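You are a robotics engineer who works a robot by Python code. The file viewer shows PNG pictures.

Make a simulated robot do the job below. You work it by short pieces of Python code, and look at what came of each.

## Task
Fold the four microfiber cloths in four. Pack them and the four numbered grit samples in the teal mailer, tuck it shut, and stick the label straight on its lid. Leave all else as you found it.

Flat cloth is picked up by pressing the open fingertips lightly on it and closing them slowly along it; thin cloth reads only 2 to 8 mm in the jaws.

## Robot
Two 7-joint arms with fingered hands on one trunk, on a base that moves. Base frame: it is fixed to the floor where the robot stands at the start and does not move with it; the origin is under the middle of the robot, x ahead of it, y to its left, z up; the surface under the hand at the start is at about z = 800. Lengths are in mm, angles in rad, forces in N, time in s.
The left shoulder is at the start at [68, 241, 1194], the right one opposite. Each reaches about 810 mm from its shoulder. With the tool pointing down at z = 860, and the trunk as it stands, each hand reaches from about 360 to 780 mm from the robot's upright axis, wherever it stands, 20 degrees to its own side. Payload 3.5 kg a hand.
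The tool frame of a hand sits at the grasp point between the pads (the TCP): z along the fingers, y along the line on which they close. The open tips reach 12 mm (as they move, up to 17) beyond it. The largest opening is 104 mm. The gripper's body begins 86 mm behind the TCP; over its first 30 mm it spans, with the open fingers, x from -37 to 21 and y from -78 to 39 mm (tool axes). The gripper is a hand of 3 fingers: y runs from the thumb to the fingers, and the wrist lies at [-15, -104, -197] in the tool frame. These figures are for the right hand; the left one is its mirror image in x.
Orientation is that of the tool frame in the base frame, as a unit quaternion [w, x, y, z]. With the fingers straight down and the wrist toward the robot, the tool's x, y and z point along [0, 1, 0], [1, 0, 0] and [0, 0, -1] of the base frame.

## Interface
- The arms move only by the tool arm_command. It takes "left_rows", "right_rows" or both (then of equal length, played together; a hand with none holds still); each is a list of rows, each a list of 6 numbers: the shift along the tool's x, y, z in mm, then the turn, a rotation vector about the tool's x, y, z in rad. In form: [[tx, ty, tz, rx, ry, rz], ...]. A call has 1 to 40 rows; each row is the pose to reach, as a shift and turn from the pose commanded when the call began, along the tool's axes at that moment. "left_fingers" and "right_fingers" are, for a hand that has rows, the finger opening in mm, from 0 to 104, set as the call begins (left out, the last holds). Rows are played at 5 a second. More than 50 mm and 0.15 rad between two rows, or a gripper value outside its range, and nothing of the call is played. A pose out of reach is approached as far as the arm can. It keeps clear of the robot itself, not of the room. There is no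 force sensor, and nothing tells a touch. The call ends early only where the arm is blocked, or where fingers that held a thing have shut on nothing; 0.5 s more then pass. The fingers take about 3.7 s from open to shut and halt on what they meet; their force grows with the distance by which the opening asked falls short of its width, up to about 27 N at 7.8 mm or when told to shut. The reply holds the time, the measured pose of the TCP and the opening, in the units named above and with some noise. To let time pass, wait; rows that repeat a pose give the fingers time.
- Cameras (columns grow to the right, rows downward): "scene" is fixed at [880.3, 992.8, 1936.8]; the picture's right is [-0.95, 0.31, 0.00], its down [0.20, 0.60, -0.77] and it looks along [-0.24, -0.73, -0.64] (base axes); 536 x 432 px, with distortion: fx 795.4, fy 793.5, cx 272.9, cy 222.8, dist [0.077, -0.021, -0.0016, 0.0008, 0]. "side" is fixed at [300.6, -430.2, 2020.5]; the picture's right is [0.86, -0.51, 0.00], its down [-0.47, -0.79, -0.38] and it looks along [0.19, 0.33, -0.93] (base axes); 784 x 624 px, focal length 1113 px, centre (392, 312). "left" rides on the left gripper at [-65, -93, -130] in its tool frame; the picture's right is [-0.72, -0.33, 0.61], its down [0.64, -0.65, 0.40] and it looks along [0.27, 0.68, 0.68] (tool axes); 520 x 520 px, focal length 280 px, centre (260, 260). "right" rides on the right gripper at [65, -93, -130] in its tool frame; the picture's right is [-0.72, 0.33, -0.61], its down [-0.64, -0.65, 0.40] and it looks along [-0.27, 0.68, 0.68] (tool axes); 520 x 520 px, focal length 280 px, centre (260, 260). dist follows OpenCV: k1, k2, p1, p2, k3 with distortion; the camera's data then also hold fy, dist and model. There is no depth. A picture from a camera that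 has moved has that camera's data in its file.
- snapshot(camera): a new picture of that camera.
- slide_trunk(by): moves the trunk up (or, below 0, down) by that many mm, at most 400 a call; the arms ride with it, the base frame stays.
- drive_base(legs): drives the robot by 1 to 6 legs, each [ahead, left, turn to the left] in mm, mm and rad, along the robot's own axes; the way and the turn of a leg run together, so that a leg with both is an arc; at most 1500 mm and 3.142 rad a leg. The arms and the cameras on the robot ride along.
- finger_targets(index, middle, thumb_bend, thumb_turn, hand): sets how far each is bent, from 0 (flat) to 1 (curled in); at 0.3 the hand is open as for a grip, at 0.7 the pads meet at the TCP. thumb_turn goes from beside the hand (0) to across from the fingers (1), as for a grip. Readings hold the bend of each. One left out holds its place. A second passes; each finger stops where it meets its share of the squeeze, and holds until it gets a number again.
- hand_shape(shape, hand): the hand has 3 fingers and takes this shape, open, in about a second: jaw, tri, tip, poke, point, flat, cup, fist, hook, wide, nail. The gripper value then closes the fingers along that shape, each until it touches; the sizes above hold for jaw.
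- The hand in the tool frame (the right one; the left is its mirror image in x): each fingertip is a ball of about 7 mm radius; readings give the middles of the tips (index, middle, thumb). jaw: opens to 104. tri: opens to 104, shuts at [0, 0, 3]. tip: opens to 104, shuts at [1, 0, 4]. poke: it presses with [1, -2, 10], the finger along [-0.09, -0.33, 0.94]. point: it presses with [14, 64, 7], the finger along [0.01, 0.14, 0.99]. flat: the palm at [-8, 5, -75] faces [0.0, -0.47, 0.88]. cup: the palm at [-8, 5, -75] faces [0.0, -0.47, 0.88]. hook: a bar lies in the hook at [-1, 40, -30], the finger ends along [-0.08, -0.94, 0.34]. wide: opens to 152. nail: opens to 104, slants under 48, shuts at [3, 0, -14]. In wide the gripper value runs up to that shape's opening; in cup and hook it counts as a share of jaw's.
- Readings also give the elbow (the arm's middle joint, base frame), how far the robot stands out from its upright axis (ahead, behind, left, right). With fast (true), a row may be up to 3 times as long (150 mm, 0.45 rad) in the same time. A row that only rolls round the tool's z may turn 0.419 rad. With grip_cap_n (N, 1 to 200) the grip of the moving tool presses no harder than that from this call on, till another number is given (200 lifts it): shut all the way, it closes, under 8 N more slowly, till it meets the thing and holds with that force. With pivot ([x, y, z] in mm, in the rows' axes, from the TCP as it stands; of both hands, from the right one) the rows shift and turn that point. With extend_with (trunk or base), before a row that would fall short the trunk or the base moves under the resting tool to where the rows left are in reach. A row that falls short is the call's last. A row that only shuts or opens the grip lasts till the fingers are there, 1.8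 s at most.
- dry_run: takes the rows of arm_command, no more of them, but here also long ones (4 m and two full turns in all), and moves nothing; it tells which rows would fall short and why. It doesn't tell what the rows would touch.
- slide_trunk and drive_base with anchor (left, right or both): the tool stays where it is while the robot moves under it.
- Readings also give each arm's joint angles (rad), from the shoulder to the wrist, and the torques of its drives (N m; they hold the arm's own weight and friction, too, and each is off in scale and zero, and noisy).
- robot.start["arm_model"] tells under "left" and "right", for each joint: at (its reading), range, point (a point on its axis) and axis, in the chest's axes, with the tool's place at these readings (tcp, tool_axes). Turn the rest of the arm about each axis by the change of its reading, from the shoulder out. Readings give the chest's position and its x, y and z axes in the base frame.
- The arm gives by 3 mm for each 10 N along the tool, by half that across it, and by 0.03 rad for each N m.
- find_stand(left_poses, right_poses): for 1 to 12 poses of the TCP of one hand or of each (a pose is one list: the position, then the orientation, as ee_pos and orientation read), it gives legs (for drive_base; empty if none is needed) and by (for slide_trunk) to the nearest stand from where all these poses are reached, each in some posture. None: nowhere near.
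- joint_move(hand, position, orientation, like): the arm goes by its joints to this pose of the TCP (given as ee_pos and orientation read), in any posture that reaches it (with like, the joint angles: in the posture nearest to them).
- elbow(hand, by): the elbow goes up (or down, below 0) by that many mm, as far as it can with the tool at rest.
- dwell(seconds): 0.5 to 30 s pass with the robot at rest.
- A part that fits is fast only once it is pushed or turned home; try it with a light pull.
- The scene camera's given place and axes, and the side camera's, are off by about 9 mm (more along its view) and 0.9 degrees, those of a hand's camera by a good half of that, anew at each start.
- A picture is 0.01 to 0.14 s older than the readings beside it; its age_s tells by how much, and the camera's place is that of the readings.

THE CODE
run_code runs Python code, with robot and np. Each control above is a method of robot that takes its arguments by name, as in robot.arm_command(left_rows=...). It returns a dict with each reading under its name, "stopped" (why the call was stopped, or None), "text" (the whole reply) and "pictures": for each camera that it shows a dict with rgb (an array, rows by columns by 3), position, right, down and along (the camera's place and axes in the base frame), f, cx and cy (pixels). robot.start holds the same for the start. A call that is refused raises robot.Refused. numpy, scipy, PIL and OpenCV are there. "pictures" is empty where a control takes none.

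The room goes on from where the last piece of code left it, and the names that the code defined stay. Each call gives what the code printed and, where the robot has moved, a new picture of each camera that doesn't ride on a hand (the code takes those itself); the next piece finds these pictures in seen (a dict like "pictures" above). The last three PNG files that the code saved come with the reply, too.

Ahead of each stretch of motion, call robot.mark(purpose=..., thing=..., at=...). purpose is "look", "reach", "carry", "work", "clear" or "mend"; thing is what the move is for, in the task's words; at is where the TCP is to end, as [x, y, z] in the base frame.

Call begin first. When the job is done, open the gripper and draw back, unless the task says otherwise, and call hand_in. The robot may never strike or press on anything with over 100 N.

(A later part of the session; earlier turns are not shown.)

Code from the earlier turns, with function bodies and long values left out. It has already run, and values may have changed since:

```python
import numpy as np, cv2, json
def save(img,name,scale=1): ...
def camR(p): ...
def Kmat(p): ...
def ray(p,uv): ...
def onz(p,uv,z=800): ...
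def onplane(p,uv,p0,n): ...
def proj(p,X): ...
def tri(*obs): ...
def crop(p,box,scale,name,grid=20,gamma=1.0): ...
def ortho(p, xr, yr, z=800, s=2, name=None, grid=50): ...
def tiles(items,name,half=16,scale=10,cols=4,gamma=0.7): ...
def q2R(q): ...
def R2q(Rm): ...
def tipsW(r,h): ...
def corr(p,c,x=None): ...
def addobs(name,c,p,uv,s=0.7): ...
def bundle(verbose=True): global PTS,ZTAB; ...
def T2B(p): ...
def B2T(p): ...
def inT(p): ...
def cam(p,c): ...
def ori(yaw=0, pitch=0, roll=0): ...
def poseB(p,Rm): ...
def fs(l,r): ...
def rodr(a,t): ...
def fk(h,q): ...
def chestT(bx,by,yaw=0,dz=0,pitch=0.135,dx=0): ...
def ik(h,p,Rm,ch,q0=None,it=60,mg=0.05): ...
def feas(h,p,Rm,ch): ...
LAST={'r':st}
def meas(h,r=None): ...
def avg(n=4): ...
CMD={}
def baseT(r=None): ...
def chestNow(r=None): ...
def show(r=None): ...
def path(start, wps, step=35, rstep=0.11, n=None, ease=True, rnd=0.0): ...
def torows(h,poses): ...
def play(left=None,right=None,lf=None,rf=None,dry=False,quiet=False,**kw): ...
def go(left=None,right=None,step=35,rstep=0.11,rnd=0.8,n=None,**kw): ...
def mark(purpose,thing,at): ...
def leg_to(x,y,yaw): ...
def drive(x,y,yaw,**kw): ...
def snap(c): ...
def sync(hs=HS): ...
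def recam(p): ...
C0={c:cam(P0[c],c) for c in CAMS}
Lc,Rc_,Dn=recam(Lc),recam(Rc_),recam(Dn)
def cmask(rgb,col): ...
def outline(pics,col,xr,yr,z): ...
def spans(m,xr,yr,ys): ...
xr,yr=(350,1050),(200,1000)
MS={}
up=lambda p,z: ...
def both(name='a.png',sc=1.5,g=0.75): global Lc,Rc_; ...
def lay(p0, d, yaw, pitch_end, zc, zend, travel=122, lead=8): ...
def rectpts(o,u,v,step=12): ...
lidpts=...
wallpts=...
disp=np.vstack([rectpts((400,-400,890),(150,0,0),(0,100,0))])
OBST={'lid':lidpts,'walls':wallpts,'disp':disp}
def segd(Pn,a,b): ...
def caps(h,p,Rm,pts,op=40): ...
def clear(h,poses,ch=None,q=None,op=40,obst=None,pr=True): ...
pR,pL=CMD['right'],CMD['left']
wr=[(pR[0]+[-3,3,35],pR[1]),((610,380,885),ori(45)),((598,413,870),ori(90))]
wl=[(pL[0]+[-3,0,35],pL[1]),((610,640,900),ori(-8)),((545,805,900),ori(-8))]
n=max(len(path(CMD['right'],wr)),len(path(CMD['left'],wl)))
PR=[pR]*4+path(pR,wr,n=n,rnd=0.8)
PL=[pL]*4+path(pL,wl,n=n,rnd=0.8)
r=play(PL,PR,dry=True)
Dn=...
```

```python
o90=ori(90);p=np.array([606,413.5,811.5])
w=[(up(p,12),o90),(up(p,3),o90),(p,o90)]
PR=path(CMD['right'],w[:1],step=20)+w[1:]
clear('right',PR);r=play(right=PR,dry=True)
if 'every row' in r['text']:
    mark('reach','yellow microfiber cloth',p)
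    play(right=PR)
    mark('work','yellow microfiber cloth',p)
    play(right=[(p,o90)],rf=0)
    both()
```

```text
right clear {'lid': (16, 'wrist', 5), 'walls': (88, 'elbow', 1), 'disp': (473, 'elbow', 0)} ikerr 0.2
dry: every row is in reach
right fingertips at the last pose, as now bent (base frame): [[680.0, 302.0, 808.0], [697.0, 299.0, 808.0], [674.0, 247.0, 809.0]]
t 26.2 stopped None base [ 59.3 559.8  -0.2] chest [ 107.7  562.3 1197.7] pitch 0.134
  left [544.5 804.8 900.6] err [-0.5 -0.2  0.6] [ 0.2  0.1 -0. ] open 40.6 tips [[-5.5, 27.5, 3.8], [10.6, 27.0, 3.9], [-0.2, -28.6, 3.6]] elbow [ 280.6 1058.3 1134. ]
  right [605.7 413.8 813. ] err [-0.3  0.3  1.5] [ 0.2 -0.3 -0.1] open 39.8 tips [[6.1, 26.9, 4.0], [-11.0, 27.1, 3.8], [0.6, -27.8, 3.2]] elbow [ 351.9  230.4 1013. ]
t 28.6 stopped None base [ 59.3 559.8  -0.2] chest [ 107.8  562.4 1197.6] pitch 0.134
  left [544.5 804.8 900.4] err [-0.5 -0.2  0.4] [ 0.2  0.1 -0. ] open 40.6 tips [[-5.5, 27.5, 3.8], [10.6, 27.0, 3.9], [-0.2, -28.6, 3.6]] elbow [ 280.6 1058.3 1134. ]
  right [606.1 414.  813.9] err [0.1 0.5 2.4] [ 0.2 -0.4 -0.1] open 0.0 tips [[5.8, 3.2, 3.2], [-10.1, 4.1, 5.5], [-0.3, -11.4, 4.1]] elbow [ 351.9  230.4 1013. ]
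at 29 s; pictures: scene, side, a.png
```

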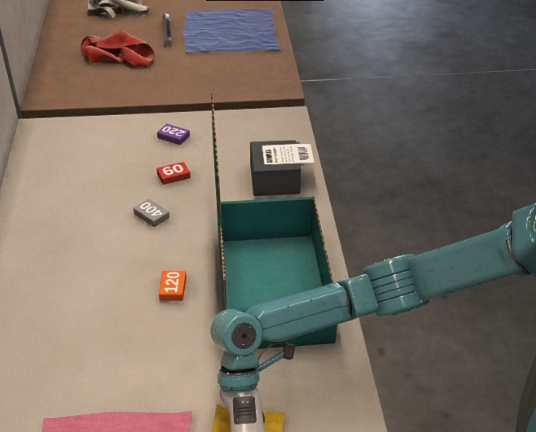

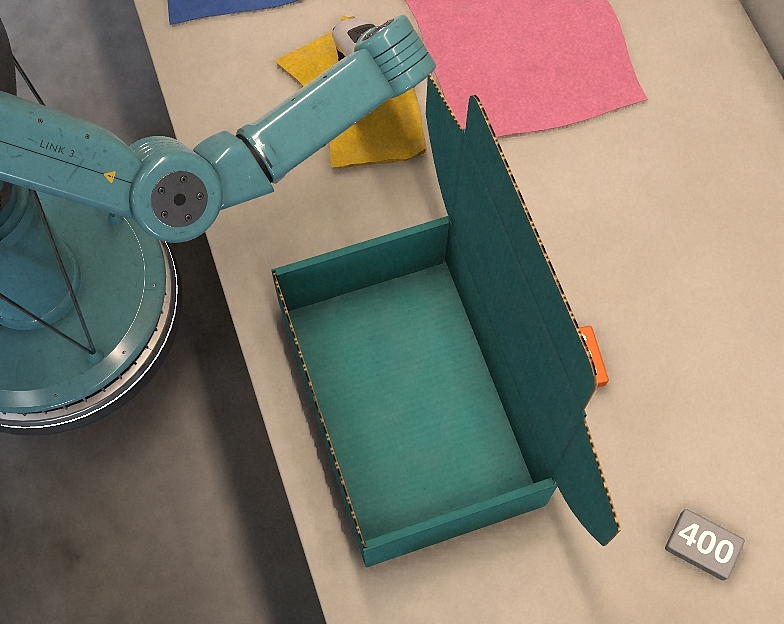

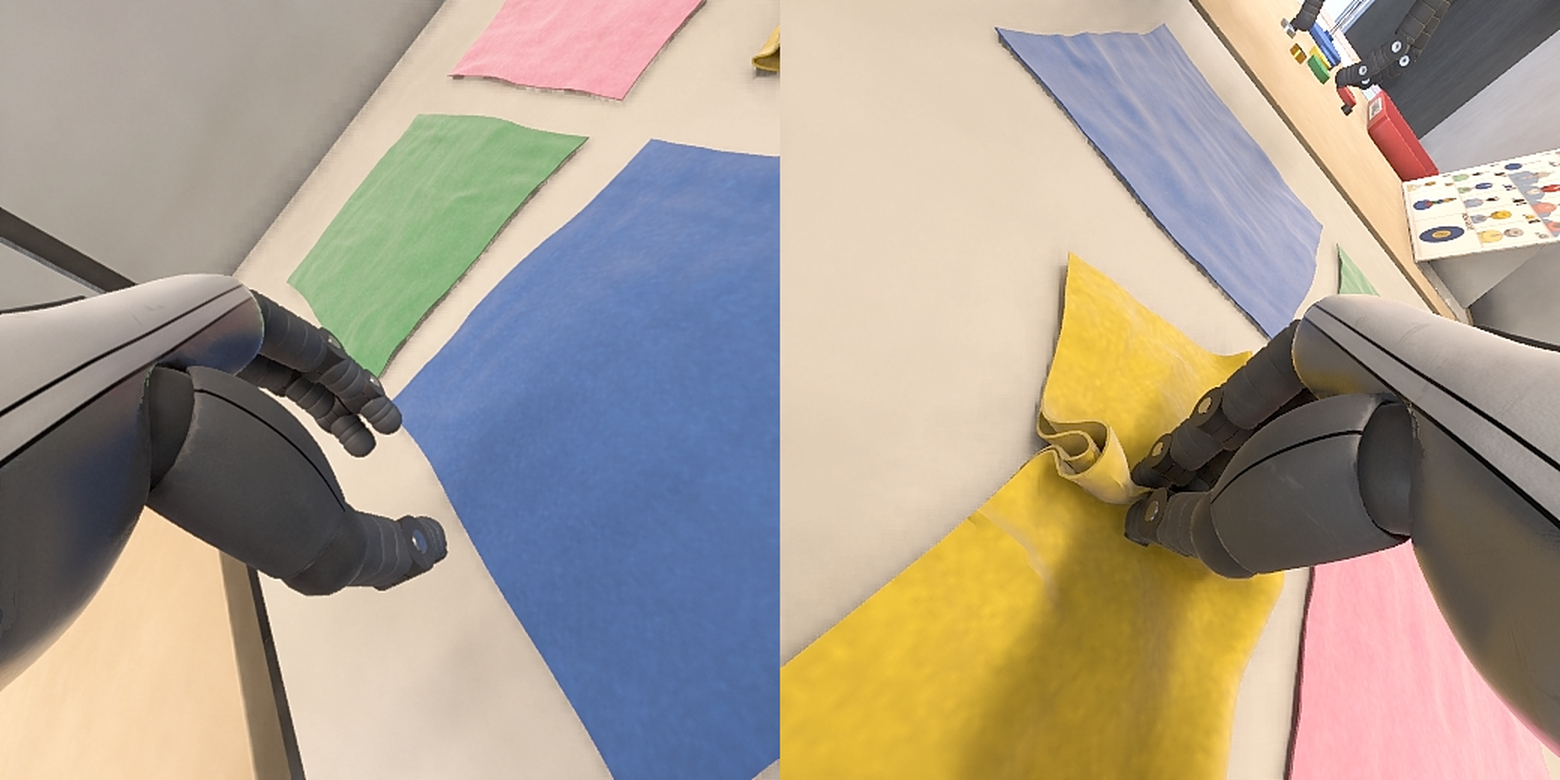

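```python
w=[((604,413.5,850),o90),((585,410,935),o90),((540,360,950),o90),((480,290,945),o90)]
PR=path(CMD['right'],w,step=22,rnd=1.0)
clear('right',PR);r=play(right=PR,dry=True)
if 'every row' in r['text']:
    play(right=PR)
    both();Sn=snap('scene');Dn=snap('side')
    crop(Sn,(240,300,400,432),6,'b.png',gamma=0.7);crop(Dn,(180,0,400,220),4,'c.png',gamma=0.7)
```

```text
right clear {'lid': (16, 'wrist', 0), 'walls': (89, 'elbow', 0), 'disp': (384, 'elbow', 14)} ikerr 0.1
dry: every row is in reach
right fingertips at the last pose, as now bent (base frame): [[526.0, 185.0, 941.0], [542.0, 182.0, 940.0], [529.0, 170.0, 941.0]]
t 32.1 stopped None base [ 59.3 559.8  -0.2] chest [ 108.3  562.3 1196.8] pitch 0.135
  left [544.7 804.8 900.4] err [-0.3 -0.2  0.4] [0.2 0.1 0.1] open 40.6 tips [[-5.5, 27.5, 3.8], [10.6, 27.0, 3.9], [-0.2, -28.6, 3.6]] elbow [ 280.6 1058.3 1134. ]
  right [479.7 289.9 945.3] err [-0.3 -0.1  0.3] [ 0.2 -0.3 -0.1] open 0.0 tips [[6.3, 3.7, 4.0], [-10.1, 4.1, 5.5], [-0.5, -10.0, 4.2]] elbow [ 249.7   89.4 1043. ]
at 33 s; pictures: scene, side, a.png, b.png, c.png
```

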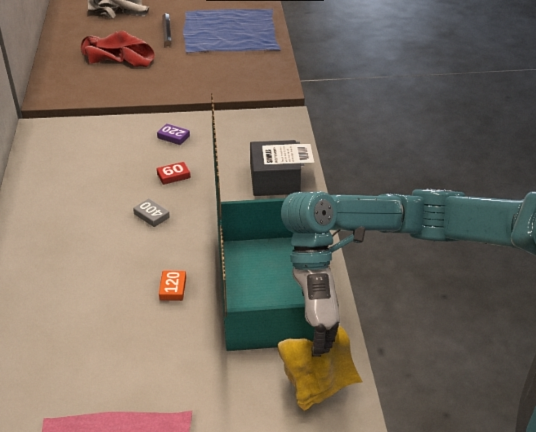

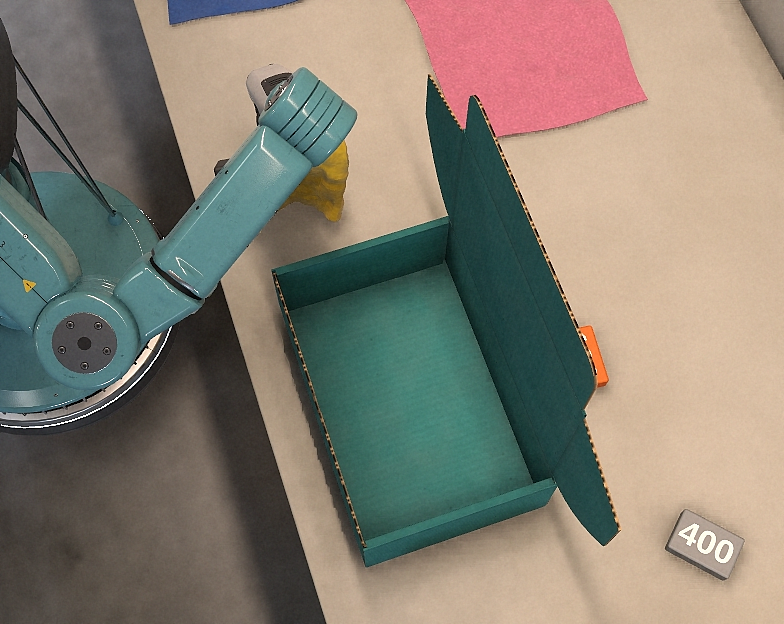

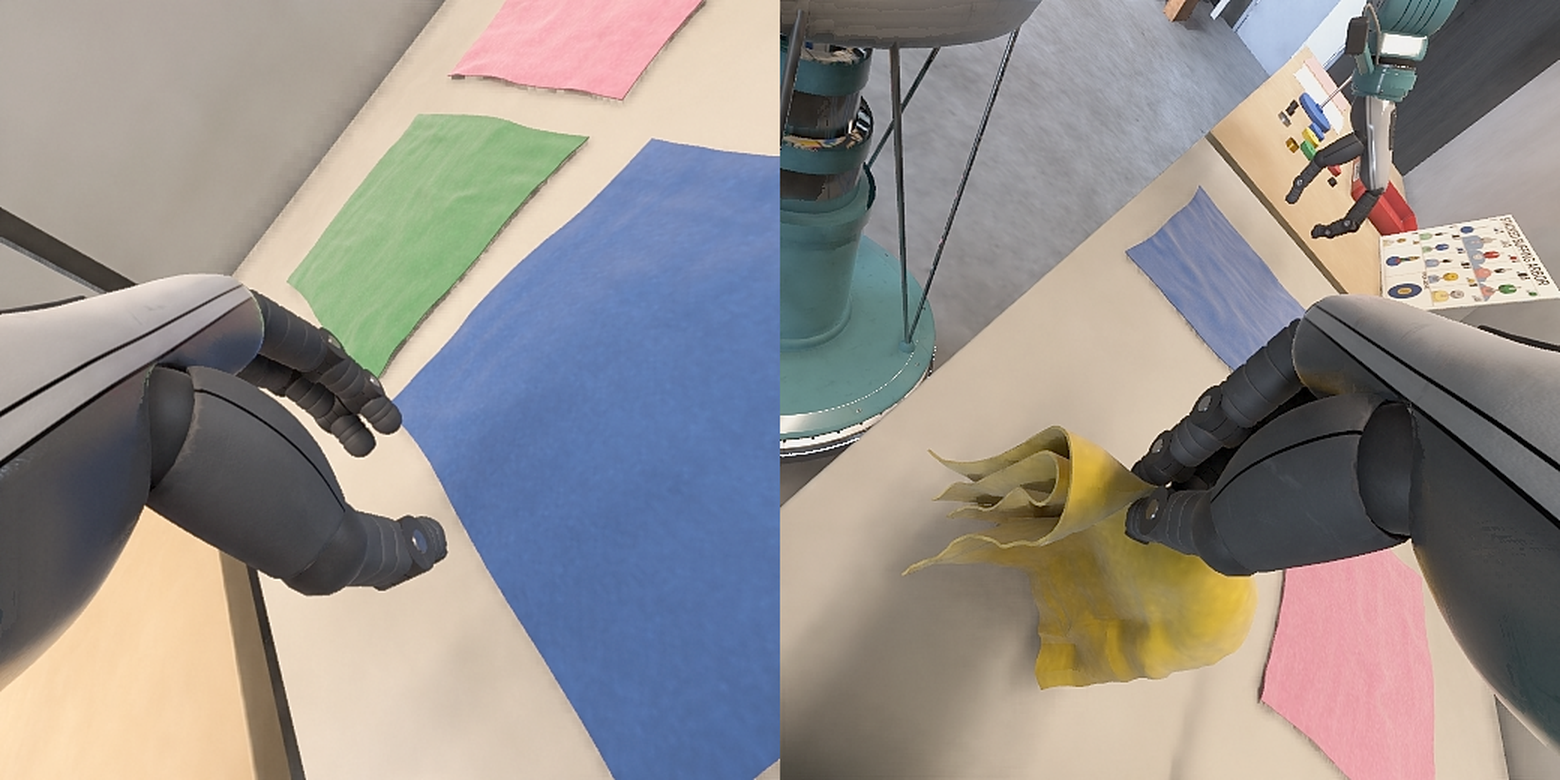

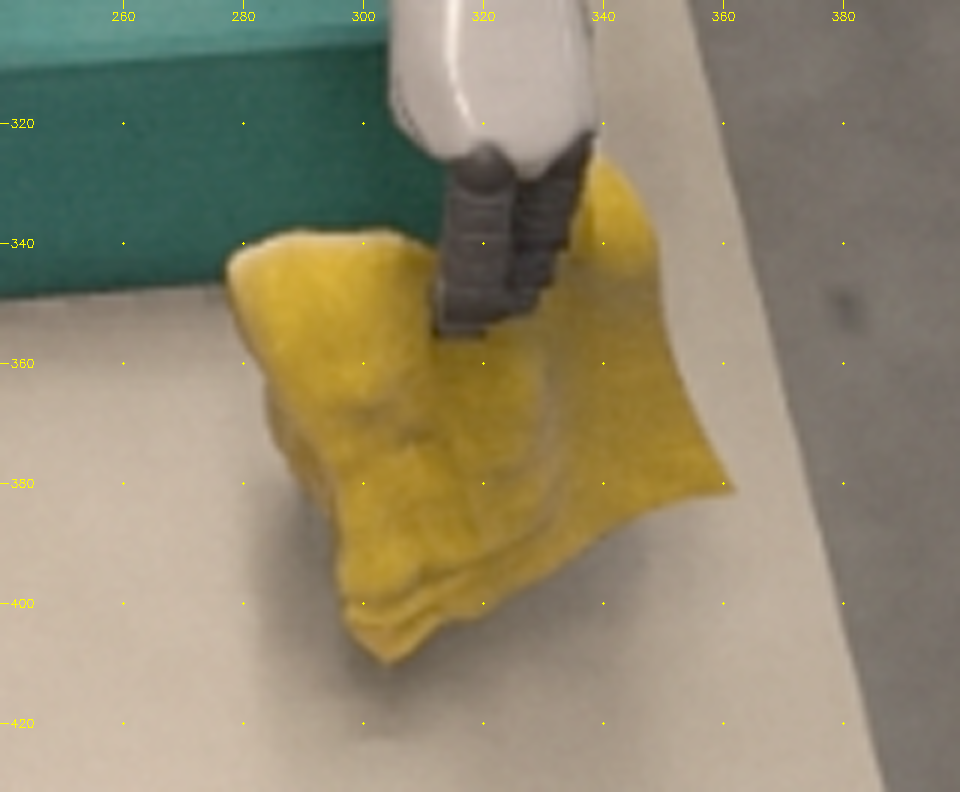

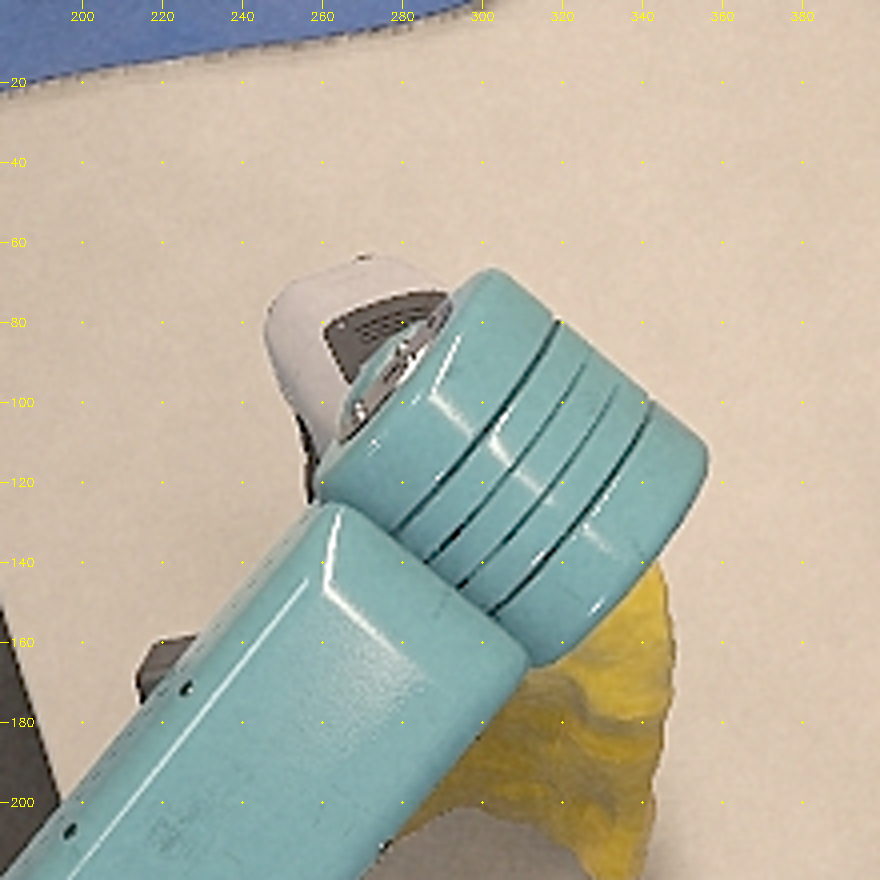

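```python
w=lay((480,293),(0,1),90,-15,924,826,130,lead=6)
PR=path(CMD['right'],w,step=16,rnd=0.8)
clear('right',PR);r=play(right=PR,dry=True)
if 'every row' in r['text']:
    mark('work','yellow microfiber cloth',w[-1][0])
    play(right=PR)
    both();Sn=snap('scene');Dn=snap('side')
    crop(Dn,(180,0,400,220),4,'c.png',gamma=0.7)
```

```text
right clear {'lid': (86, 'wrist', 2), 'walls': (92, 'thumb2', 0), 'disp': (383, 'elbow', 0)} ikerr 0.1
dry: every row is in reach
right fingertips at the last pose, as now bent (base frame): [[554.0, 315.0, 821.0], [571.0, 311.0, 820.0], [558.0, 300.0, 825.0]]
t 35.7 stopped None base [ 59.3 559.8  -0.2] chest [ 108.3  562.3 1196.8] pitch 0.135
  left [544.7 804.7 900.4] err [-0.3 -0.3  0.4] [ 0.2  0.1 -0. ] open 40.6 tips [[-5.5, 27.5, 3.8], [10.6, 27.0, 3.9], [-0.2, -28.6, 3.6]] elbow [ 280.6 1058.3 1134. ]
  right [479.8 423.3 825.9] err [-0.2  0.3 -0.1] [ 0.3  0.  -0.1] open 0.0 tips [[5.7, 2.0, 4.6], [-10.1, 4.1, 5.5], [-0.5, -10.0, 4.2]] elbow [296.4 184.5 983. ]
at 36 s; pictures: scene, side, a.png, c.png
```

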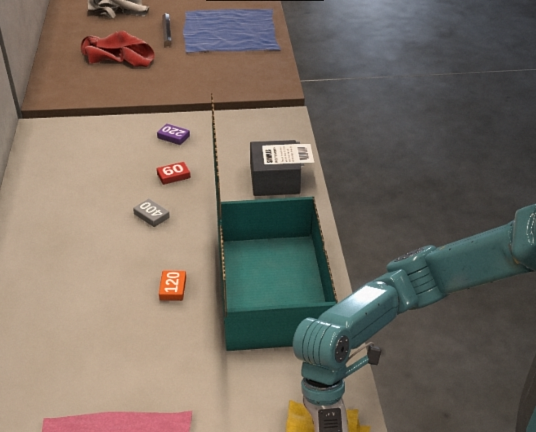

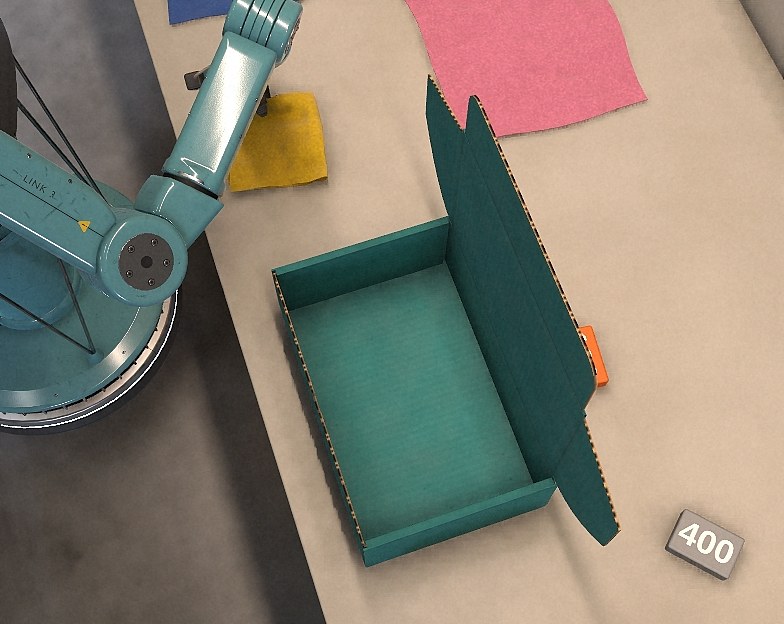

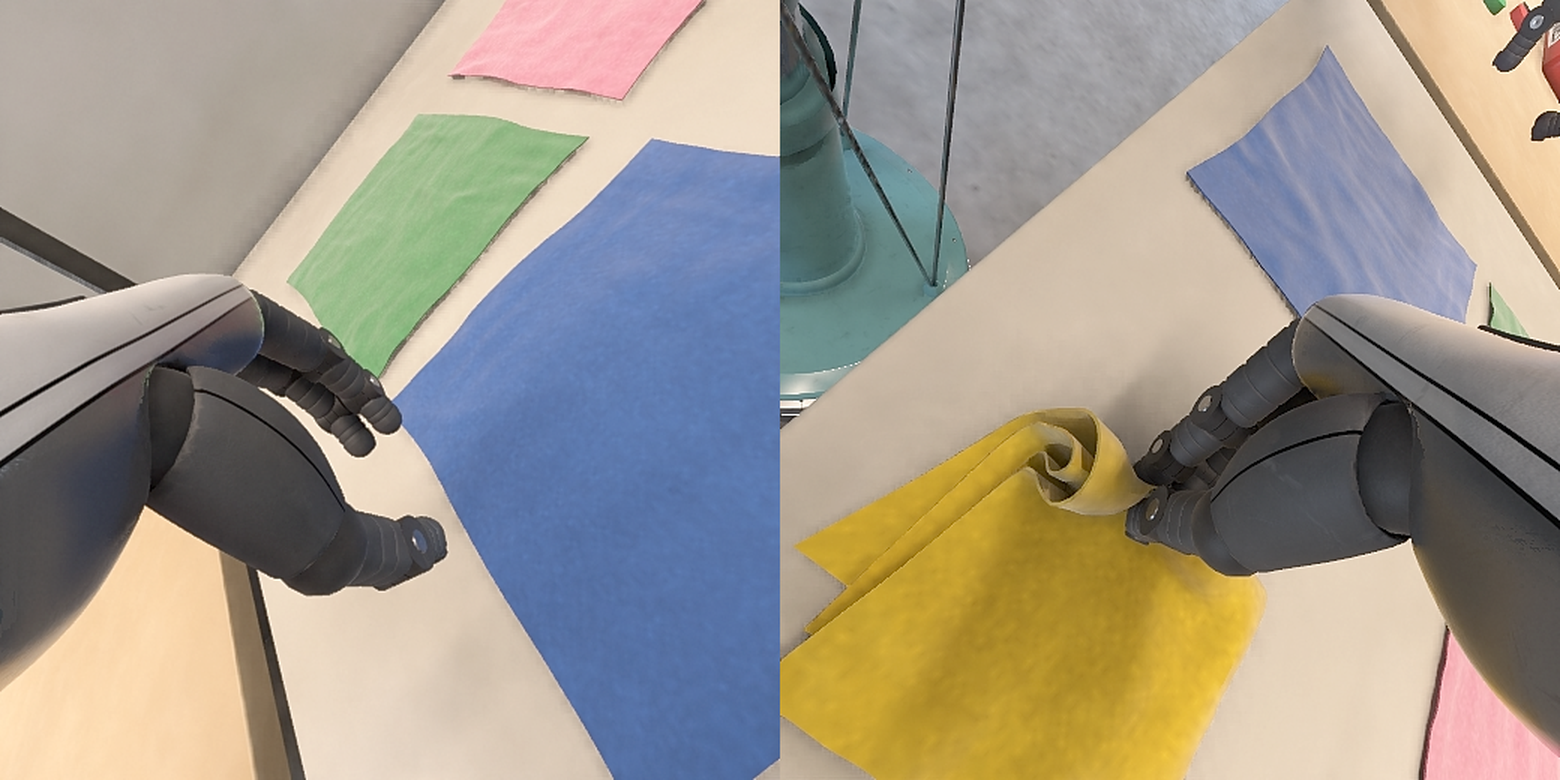

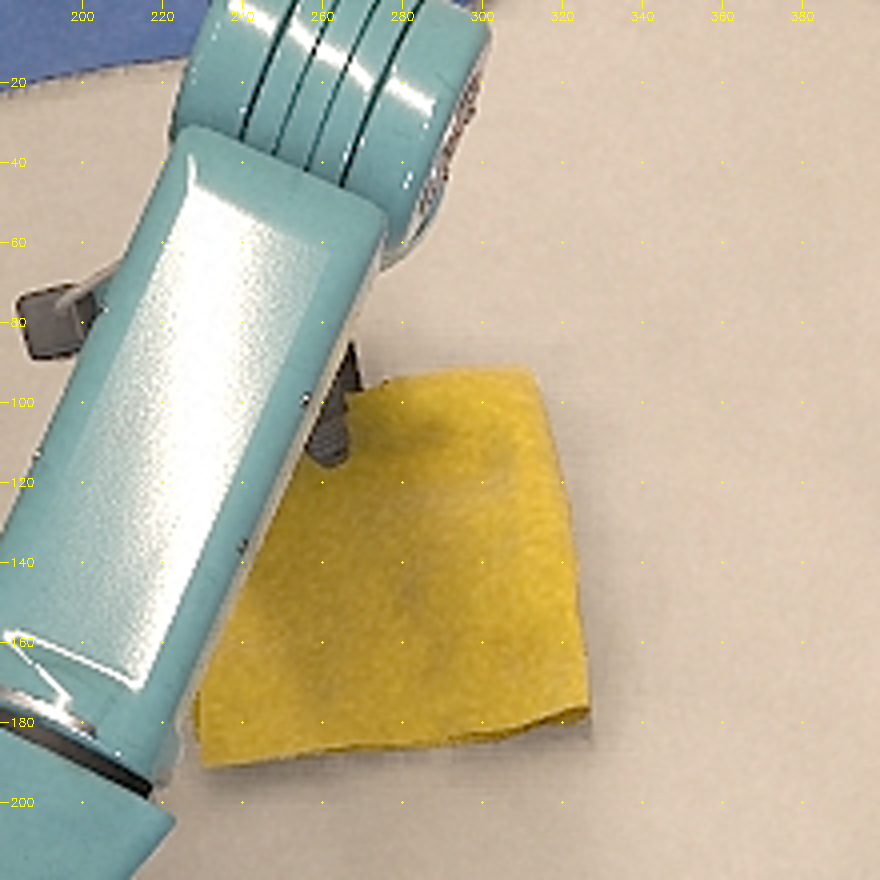

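```python
m=outline([Lc,C0['left']],'blue',xr,yr,ZTAB+2)|MS['blue'];spans(m,xr,yr,[597,790,800,810])
oL,oR=ori(-8+3),ori(8+3)
pl,pr=np.array([545.,800,811]),np.array([532.5,598,810.6])
pR,pL=CMD['right'],CMD['left']
wr=[(pR[0]+[0,0,40],pR[1]),((505,510,885),ori(50)),(up(pr,50),oR),(up(pr,8),oR)]
wl=[(up(pl,8),oL)]
n=len(path(pR,wr))
PR=[pR]*4+path(pR,wr,n=n,rnd=0.8)+[(up(pr,2),oR),(pr,oR)];PL=[pL]*(4+n-6)+path(pL,wl,n=6)+[(up(pl,2),oL),(pl,oL)]
clear('right',PR);r=play(PL,PR,dry=True)
if 'every row' in r['text']:
    mark('reach','blue microfiber cloth',pr)
    play(PL,PR,rf=40)
    both();Dn=snap('side');crop(Dn,(180,0,400,220),4,'c.png',gamma=0.7)
```

```text
y 597 x 408 656 mid 532.0 len 248
  y 790 x 423 667 mid 545.0 len 244
  y 800 x 424 667 mid 545.5 len 243
  y 810 x 431 667 mid 549.0 len 236
right clear {'lid': (138, 'wrist', 4), 'walls': (90, 'elbow', 5), 'disp': (442, 'elbow', 4)} ikerr 0.2
dry: every row is in reach
left fingertips at the last pose, as now bent (base frame): [[727.0, 651.0, 807.0], [732.0, 668.0, 807.0], [676.0, 673.0, 808.0]]
right fingertips at the last pose, as now bent (base frame): [[651.0, 476.0, 807.0], [652.0, 459.0, 806.0], [638.0, 470.0, 807.0]]
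t 41.4 stopped None base [ 59.3 559.8  -0.2] chest [ 108.   562.2 1196.5] pitch 0.135
  left [544.4 799.8 812.7] err [-0.6 -0.2  1.7] [0.1 0.1 0.1] open 40.8 tips [[-5.5, 27.5, 3.8], [11.3, 27.4, 3.7], [-0.2, -28.6, 3.6]] elbow [ 288.3 1041.5 1095. ]
  right [532.6 598.9 812.5] err [0.1 0.9 1.9] [ 0.1 -0.2  0. ] open 39.6 tips [[6.1, 27.1, 4.5], [-11.3, 27.3, 4.2], [-0.5, -27.8, 3.2]] elbow [281.9 340.  934. ]
at 41 s; pictures: scene, side, a.png, c.png
```

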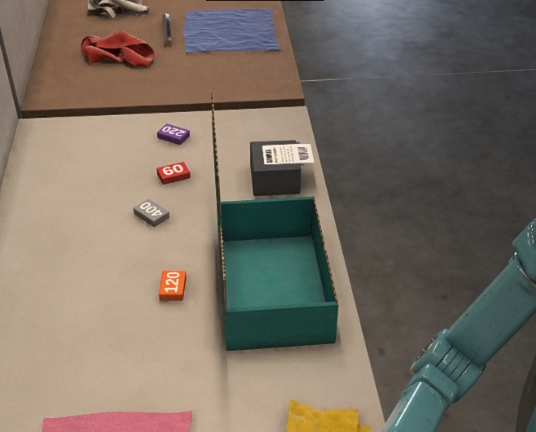

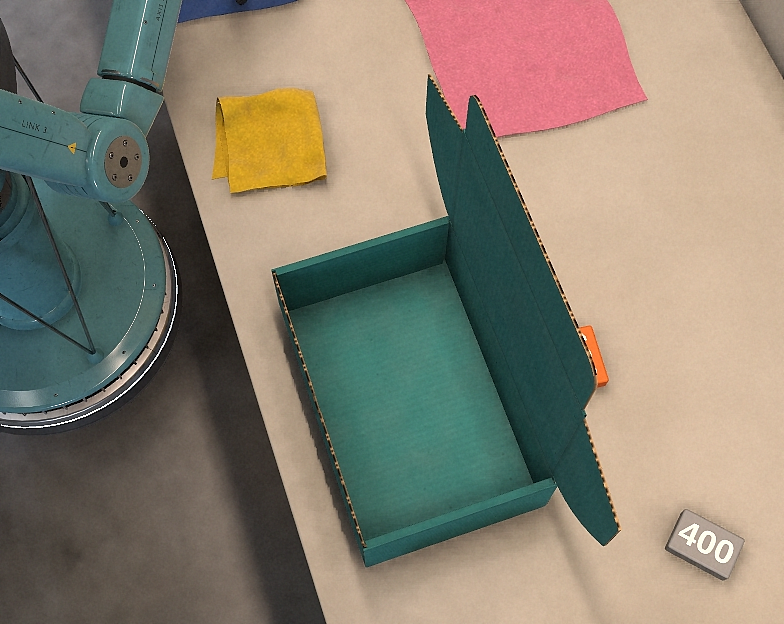

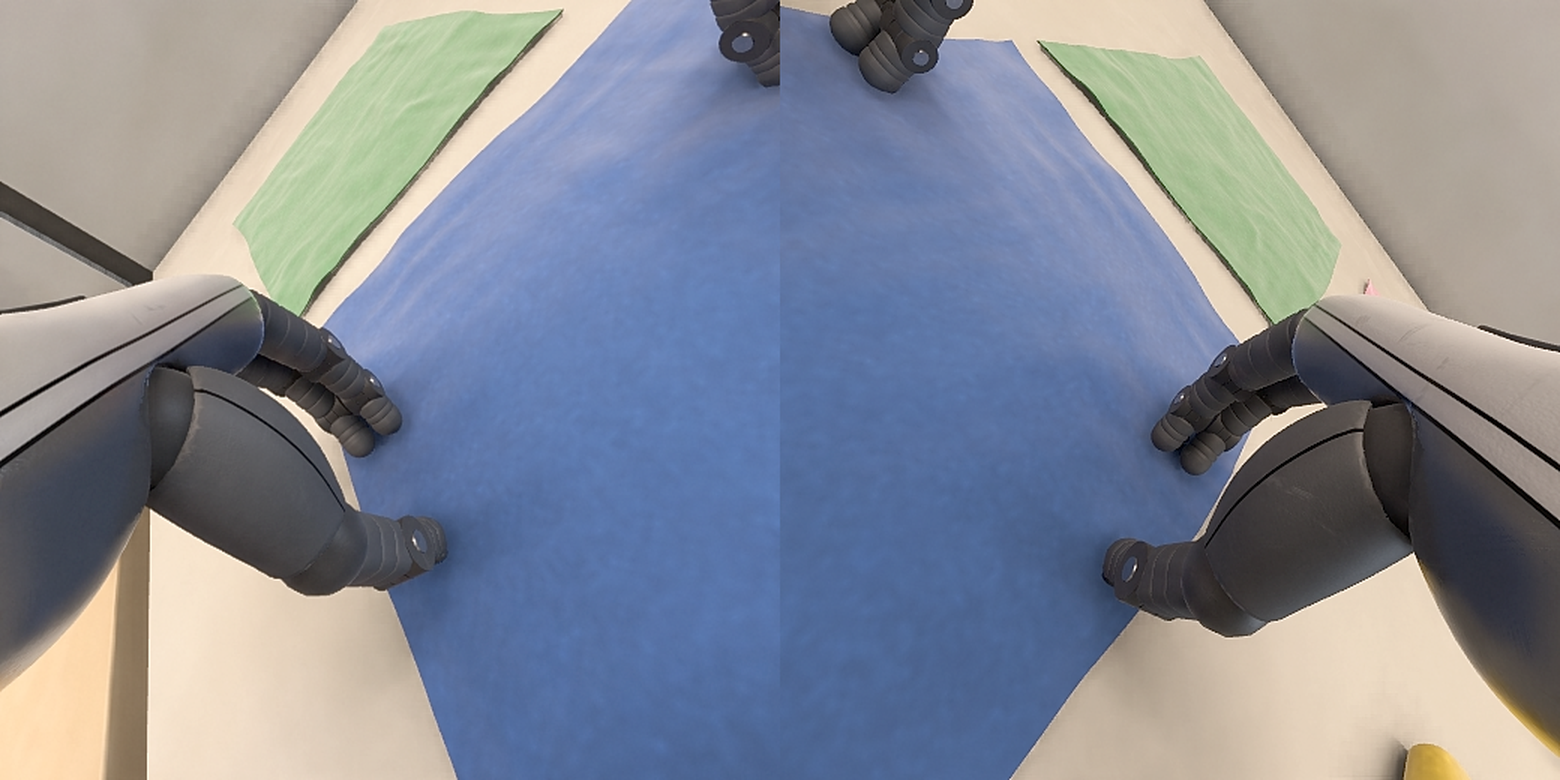

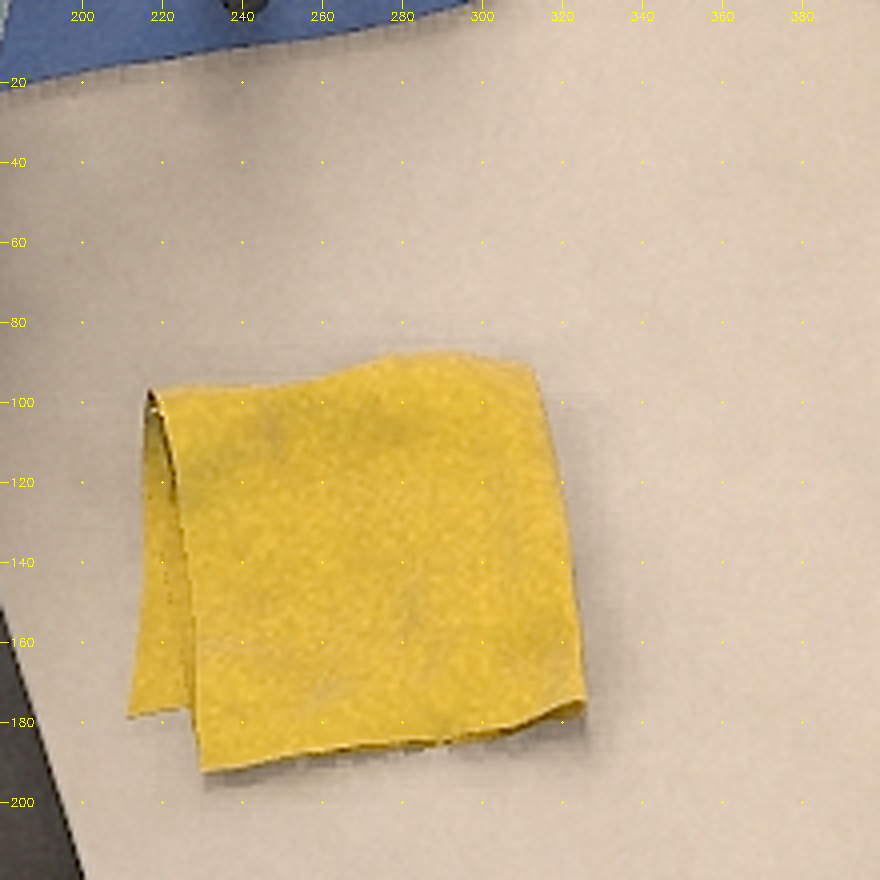

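```python
mark('work','blue microfiber cloth',pr)
play(left=[(pl,oL)],right=[(pr,oR)],lf=0,rf=0)
oL,oR=ori(-8),ori(8)
wl=[(pl+[0,-2,25],CMD['left'][1]),((540,790,915),oL),((534,729,940),oL)]
wr=[(pr+[0,2,25],CMD['right'][1]),((534,592,915),oR),((534,531,940),oR)]
r=go(left=wl,right=wr,step=20,dry=True)
if 'every row' in r['text']:
    go(left=wl,right=wr,step=20);both()
```

```text
t 44.1 stopped None base [ 59.3 559.8  -0.2] chest [ 107.5  562.  1196.4] pitch 0.135
  left [544.2 799.  815. ] err [-0.8 -1.   4. ] [-0.2 -0.  -0.1] open 0.0 tips [[-6.4, 2.0, 3.5], [13.5, 1.0, 3.5], [0.3, -8.4, 3.7]] elbow [ 287.4 1041.3 1095. ]
  right [532.1 599.1 813.2] err [-0.4  1.1  2.6] [ 0.2 -0.3  0. ] open 0.0 tips [[5.8, 2.5, 4.0], [-10.3, 2.8, 5.4], [0.0, -10.1, 4.0]] elbow [281.7 341.  934. ]
dry: every row is in reach
left fingertips at the last pose, as now bent (base frame): [[678.0, 591.0, 936.0], [682.0, 610.0, 937.0], [670.0, 602.0, 936.0]]
right fingertips at the last pose, as now bent (base frame): [[638.0, 410.0, 936.0], [637.0, 394.0, 935.0], [625.0, 405.0, 936.0]]
t 47.1 stopped None base [ 59.3 559.8  -0.2] chest [ 108.4  562.2 1196.8] pitch 0.135
  left [533.7 728.5 940.1] err [-0.3 -0.5  0.1] [ 0.  -0.2 -0.2] open 0.0 tips [[-5.6, 2.6, 4.2], [13.5, 1.0, 3.5], [1.0, -7.3, 4.3]] elbow [ 332.1 1019.4 1135. ]
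  right [534.5 530.5 940.2] err [ 0.5 -0.5  0.2] [ 0.1 -0.1  0. ] open 0.0 tips [[5.8, 2.5, 4.0], [-10.2, 2.6, 3.5], [0.0, -10.1, 4.0]] elbow [ 356.   268.2 1002. ]
at 48 s; pictures: scene, side, a.png
```

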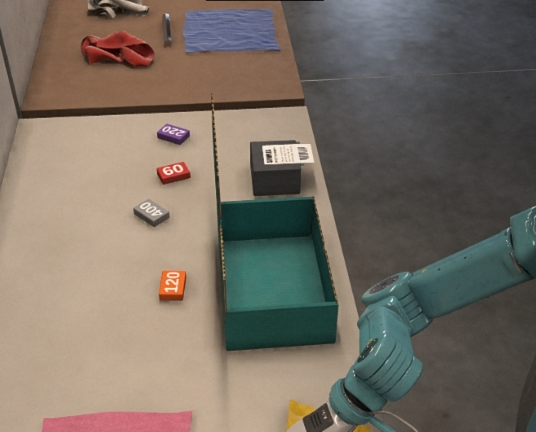

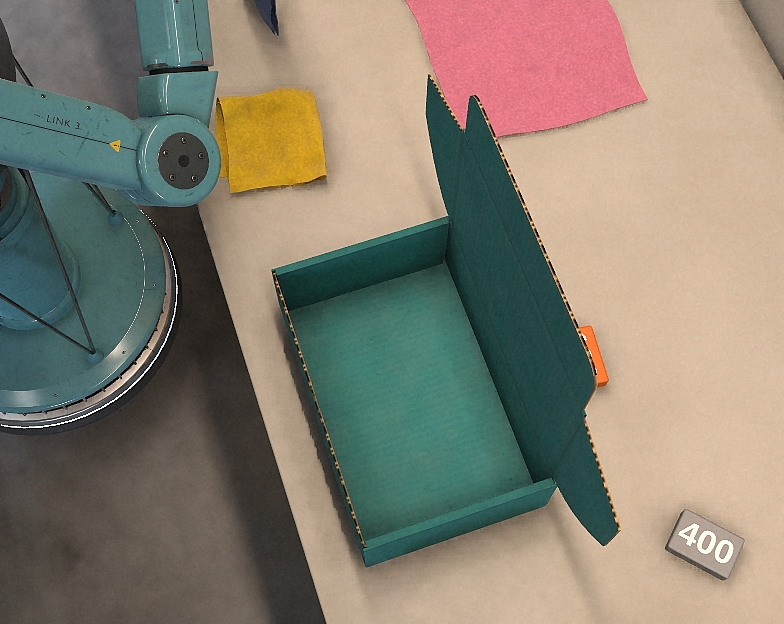

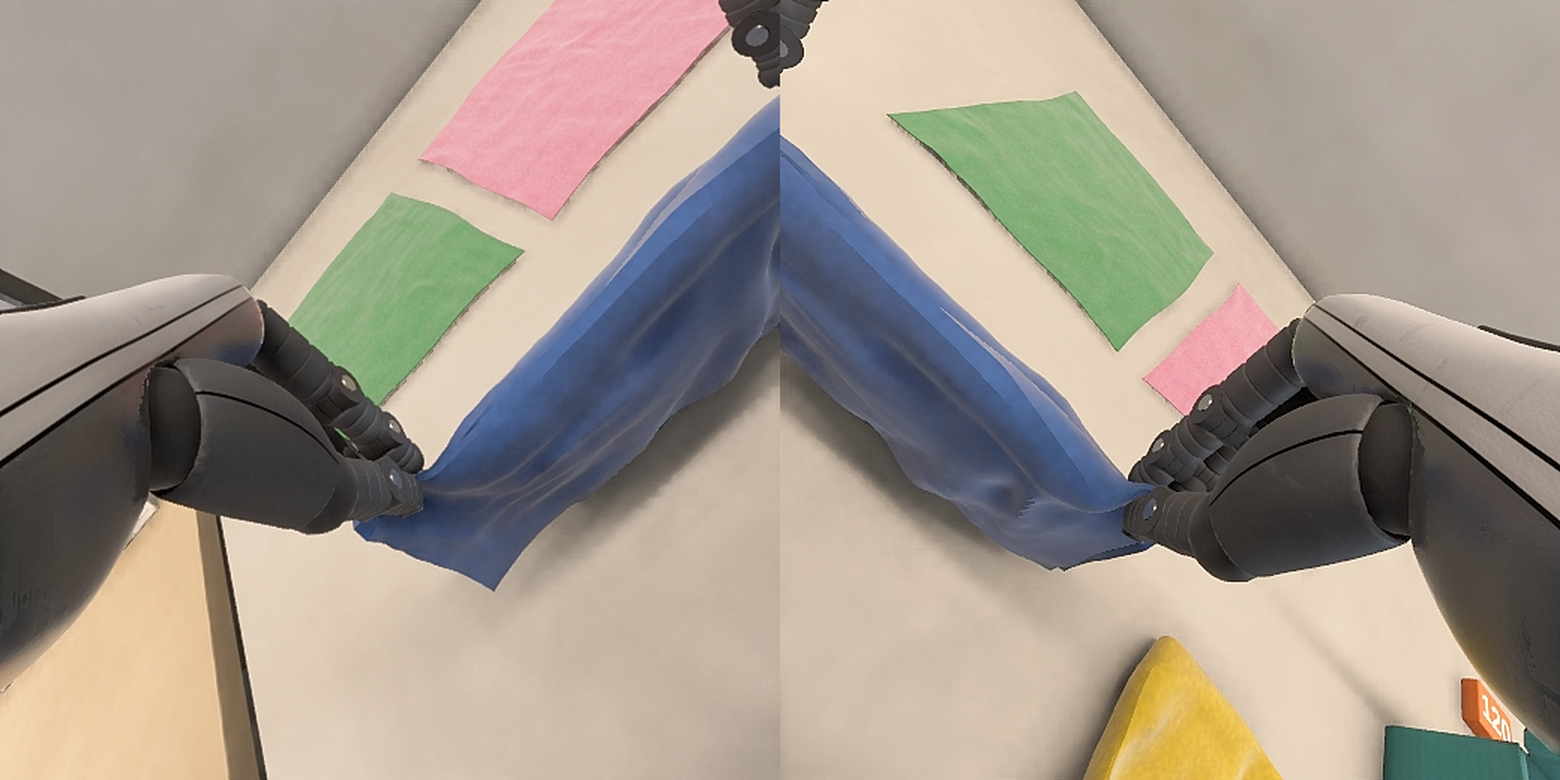

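```python
wl=lay((531,729),(1,0),-8,-12,917,821,123);wr=lay((531,531),(1,0),8,-12,917,821,123)
r=go(left=wl,right=wr,step=16,dry=True)
if 'every row' in r['text']:
    mark('work','blue microfiber cloth',wr[-1][0])
    go(left=wl,right=wr,step=16)
    pR,pL=CMD['right'],CMD['left']
    wr=[(pR[0]+[-3,0,35],pR[1]),((620,580,895),ori(45)),((604,622,890),ori(90))]
    wl=[(pL[0]+[-3,0,35],pL[1]),((660,805,920),ori(-8))]
    n=max(len(path(pR,wr)),len(path(pL,wl)))
    PR=[pR]*4+path(pR,wr,n=n,rnd=0.8);PL=[pL]*4+path(pL,wl,n=n-4,rnd=0.8)
    r=play(PL,PR,dry=True)
    if 'every row' in r['text']:
        mark('clear','blue microfiber cloth',PR[-1][0])
        play(PL,PR,lf=40,rf=40)
    both()
    a=ortho(Lc,(450,750),(450,820),z=804,s=2);b=ortho(Rc_,(450,750),(450,820),z=804,s=2);save(np.hstack([a,b]),'b.png')
```

```text
dry: every row is in reach
left fingertips at the last pose, as now bent (base frame): [[794.0, 566.0, 817.0], [799.0, 585.0, 818.0], [787.0, 576.0, 819.0]]
right fingertips at the last pose, as now bent (base frame): [[755.0, 385.0, 817.0], [754.0, 369.0, 817.0], [742.0, 380.0, 819.0]]
t 50.8 stopped None base [ 59.3 559.8  -0.2] chest [ 108.1  562.3 1197.1] pitch 0.135
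  left [653.3 729.1 821.4] err [-0.7  0.1  0.4] [-0.  -0.1 -0.1] open 0.0 tips [[-5.6, 2.6, 4.2], [13.5, 1.0, 3.5], [1.0, -7.3, 4.3]] elbow [ 386.4  929.9 1096. ]
  right [653.5 531.9 821.7] err [-0.5  0.9  0.7] [ 0.2 -0.1  0.1] open 0.0 tips [[5.8, 2.5, 4.0], [-10.2, 2.6, 3.5], [-0.1, -10.9, 3.8]] elbow [ 378.2  330.3 1026. ]
dry: every row is in reach
left fingertips at the last pose, as now bent (base frame): [[817.0, 639.0, 916.0], [822.0, 657.0, 917.0], [810.0, 649.0, 916.0]]
right fingertips at the last pose, as now bent (base frame): [[717.0, 483.0, 886.0], [733.0, 479.0, 886.0], [720.0, 468.0, 886.0]]
t 56.1 stopped None base [ 59.3 559.8  -0.2] chest [ 108.4  562.2 1196.7] pitch 0.135
  left [659.6 805.  919.9] err [-0.4  0.  -0.1] [ 0.1  0.1 -0. ] open 39.4 tips [[-6.2, 26.6, 3.9], [11.5, 27.4, 4.1], [0.3, -28.0, 2.6]] elbow [ 342.2 1010.3 1136. ]
  right [604.1 621.7 890.4] err [ 0.1 -0.3  0.4] [ 0.2 -0.3  0.2] open 39.8 tips [[6.2, 26.9, 4.0], [-10.8, 26.9, 4.5], [-0.6, -27.4, 2.7]] elbow [ 399.7  344.3 1063. ]
at 56 s; pictures: scene, side, a.png, b.png
```

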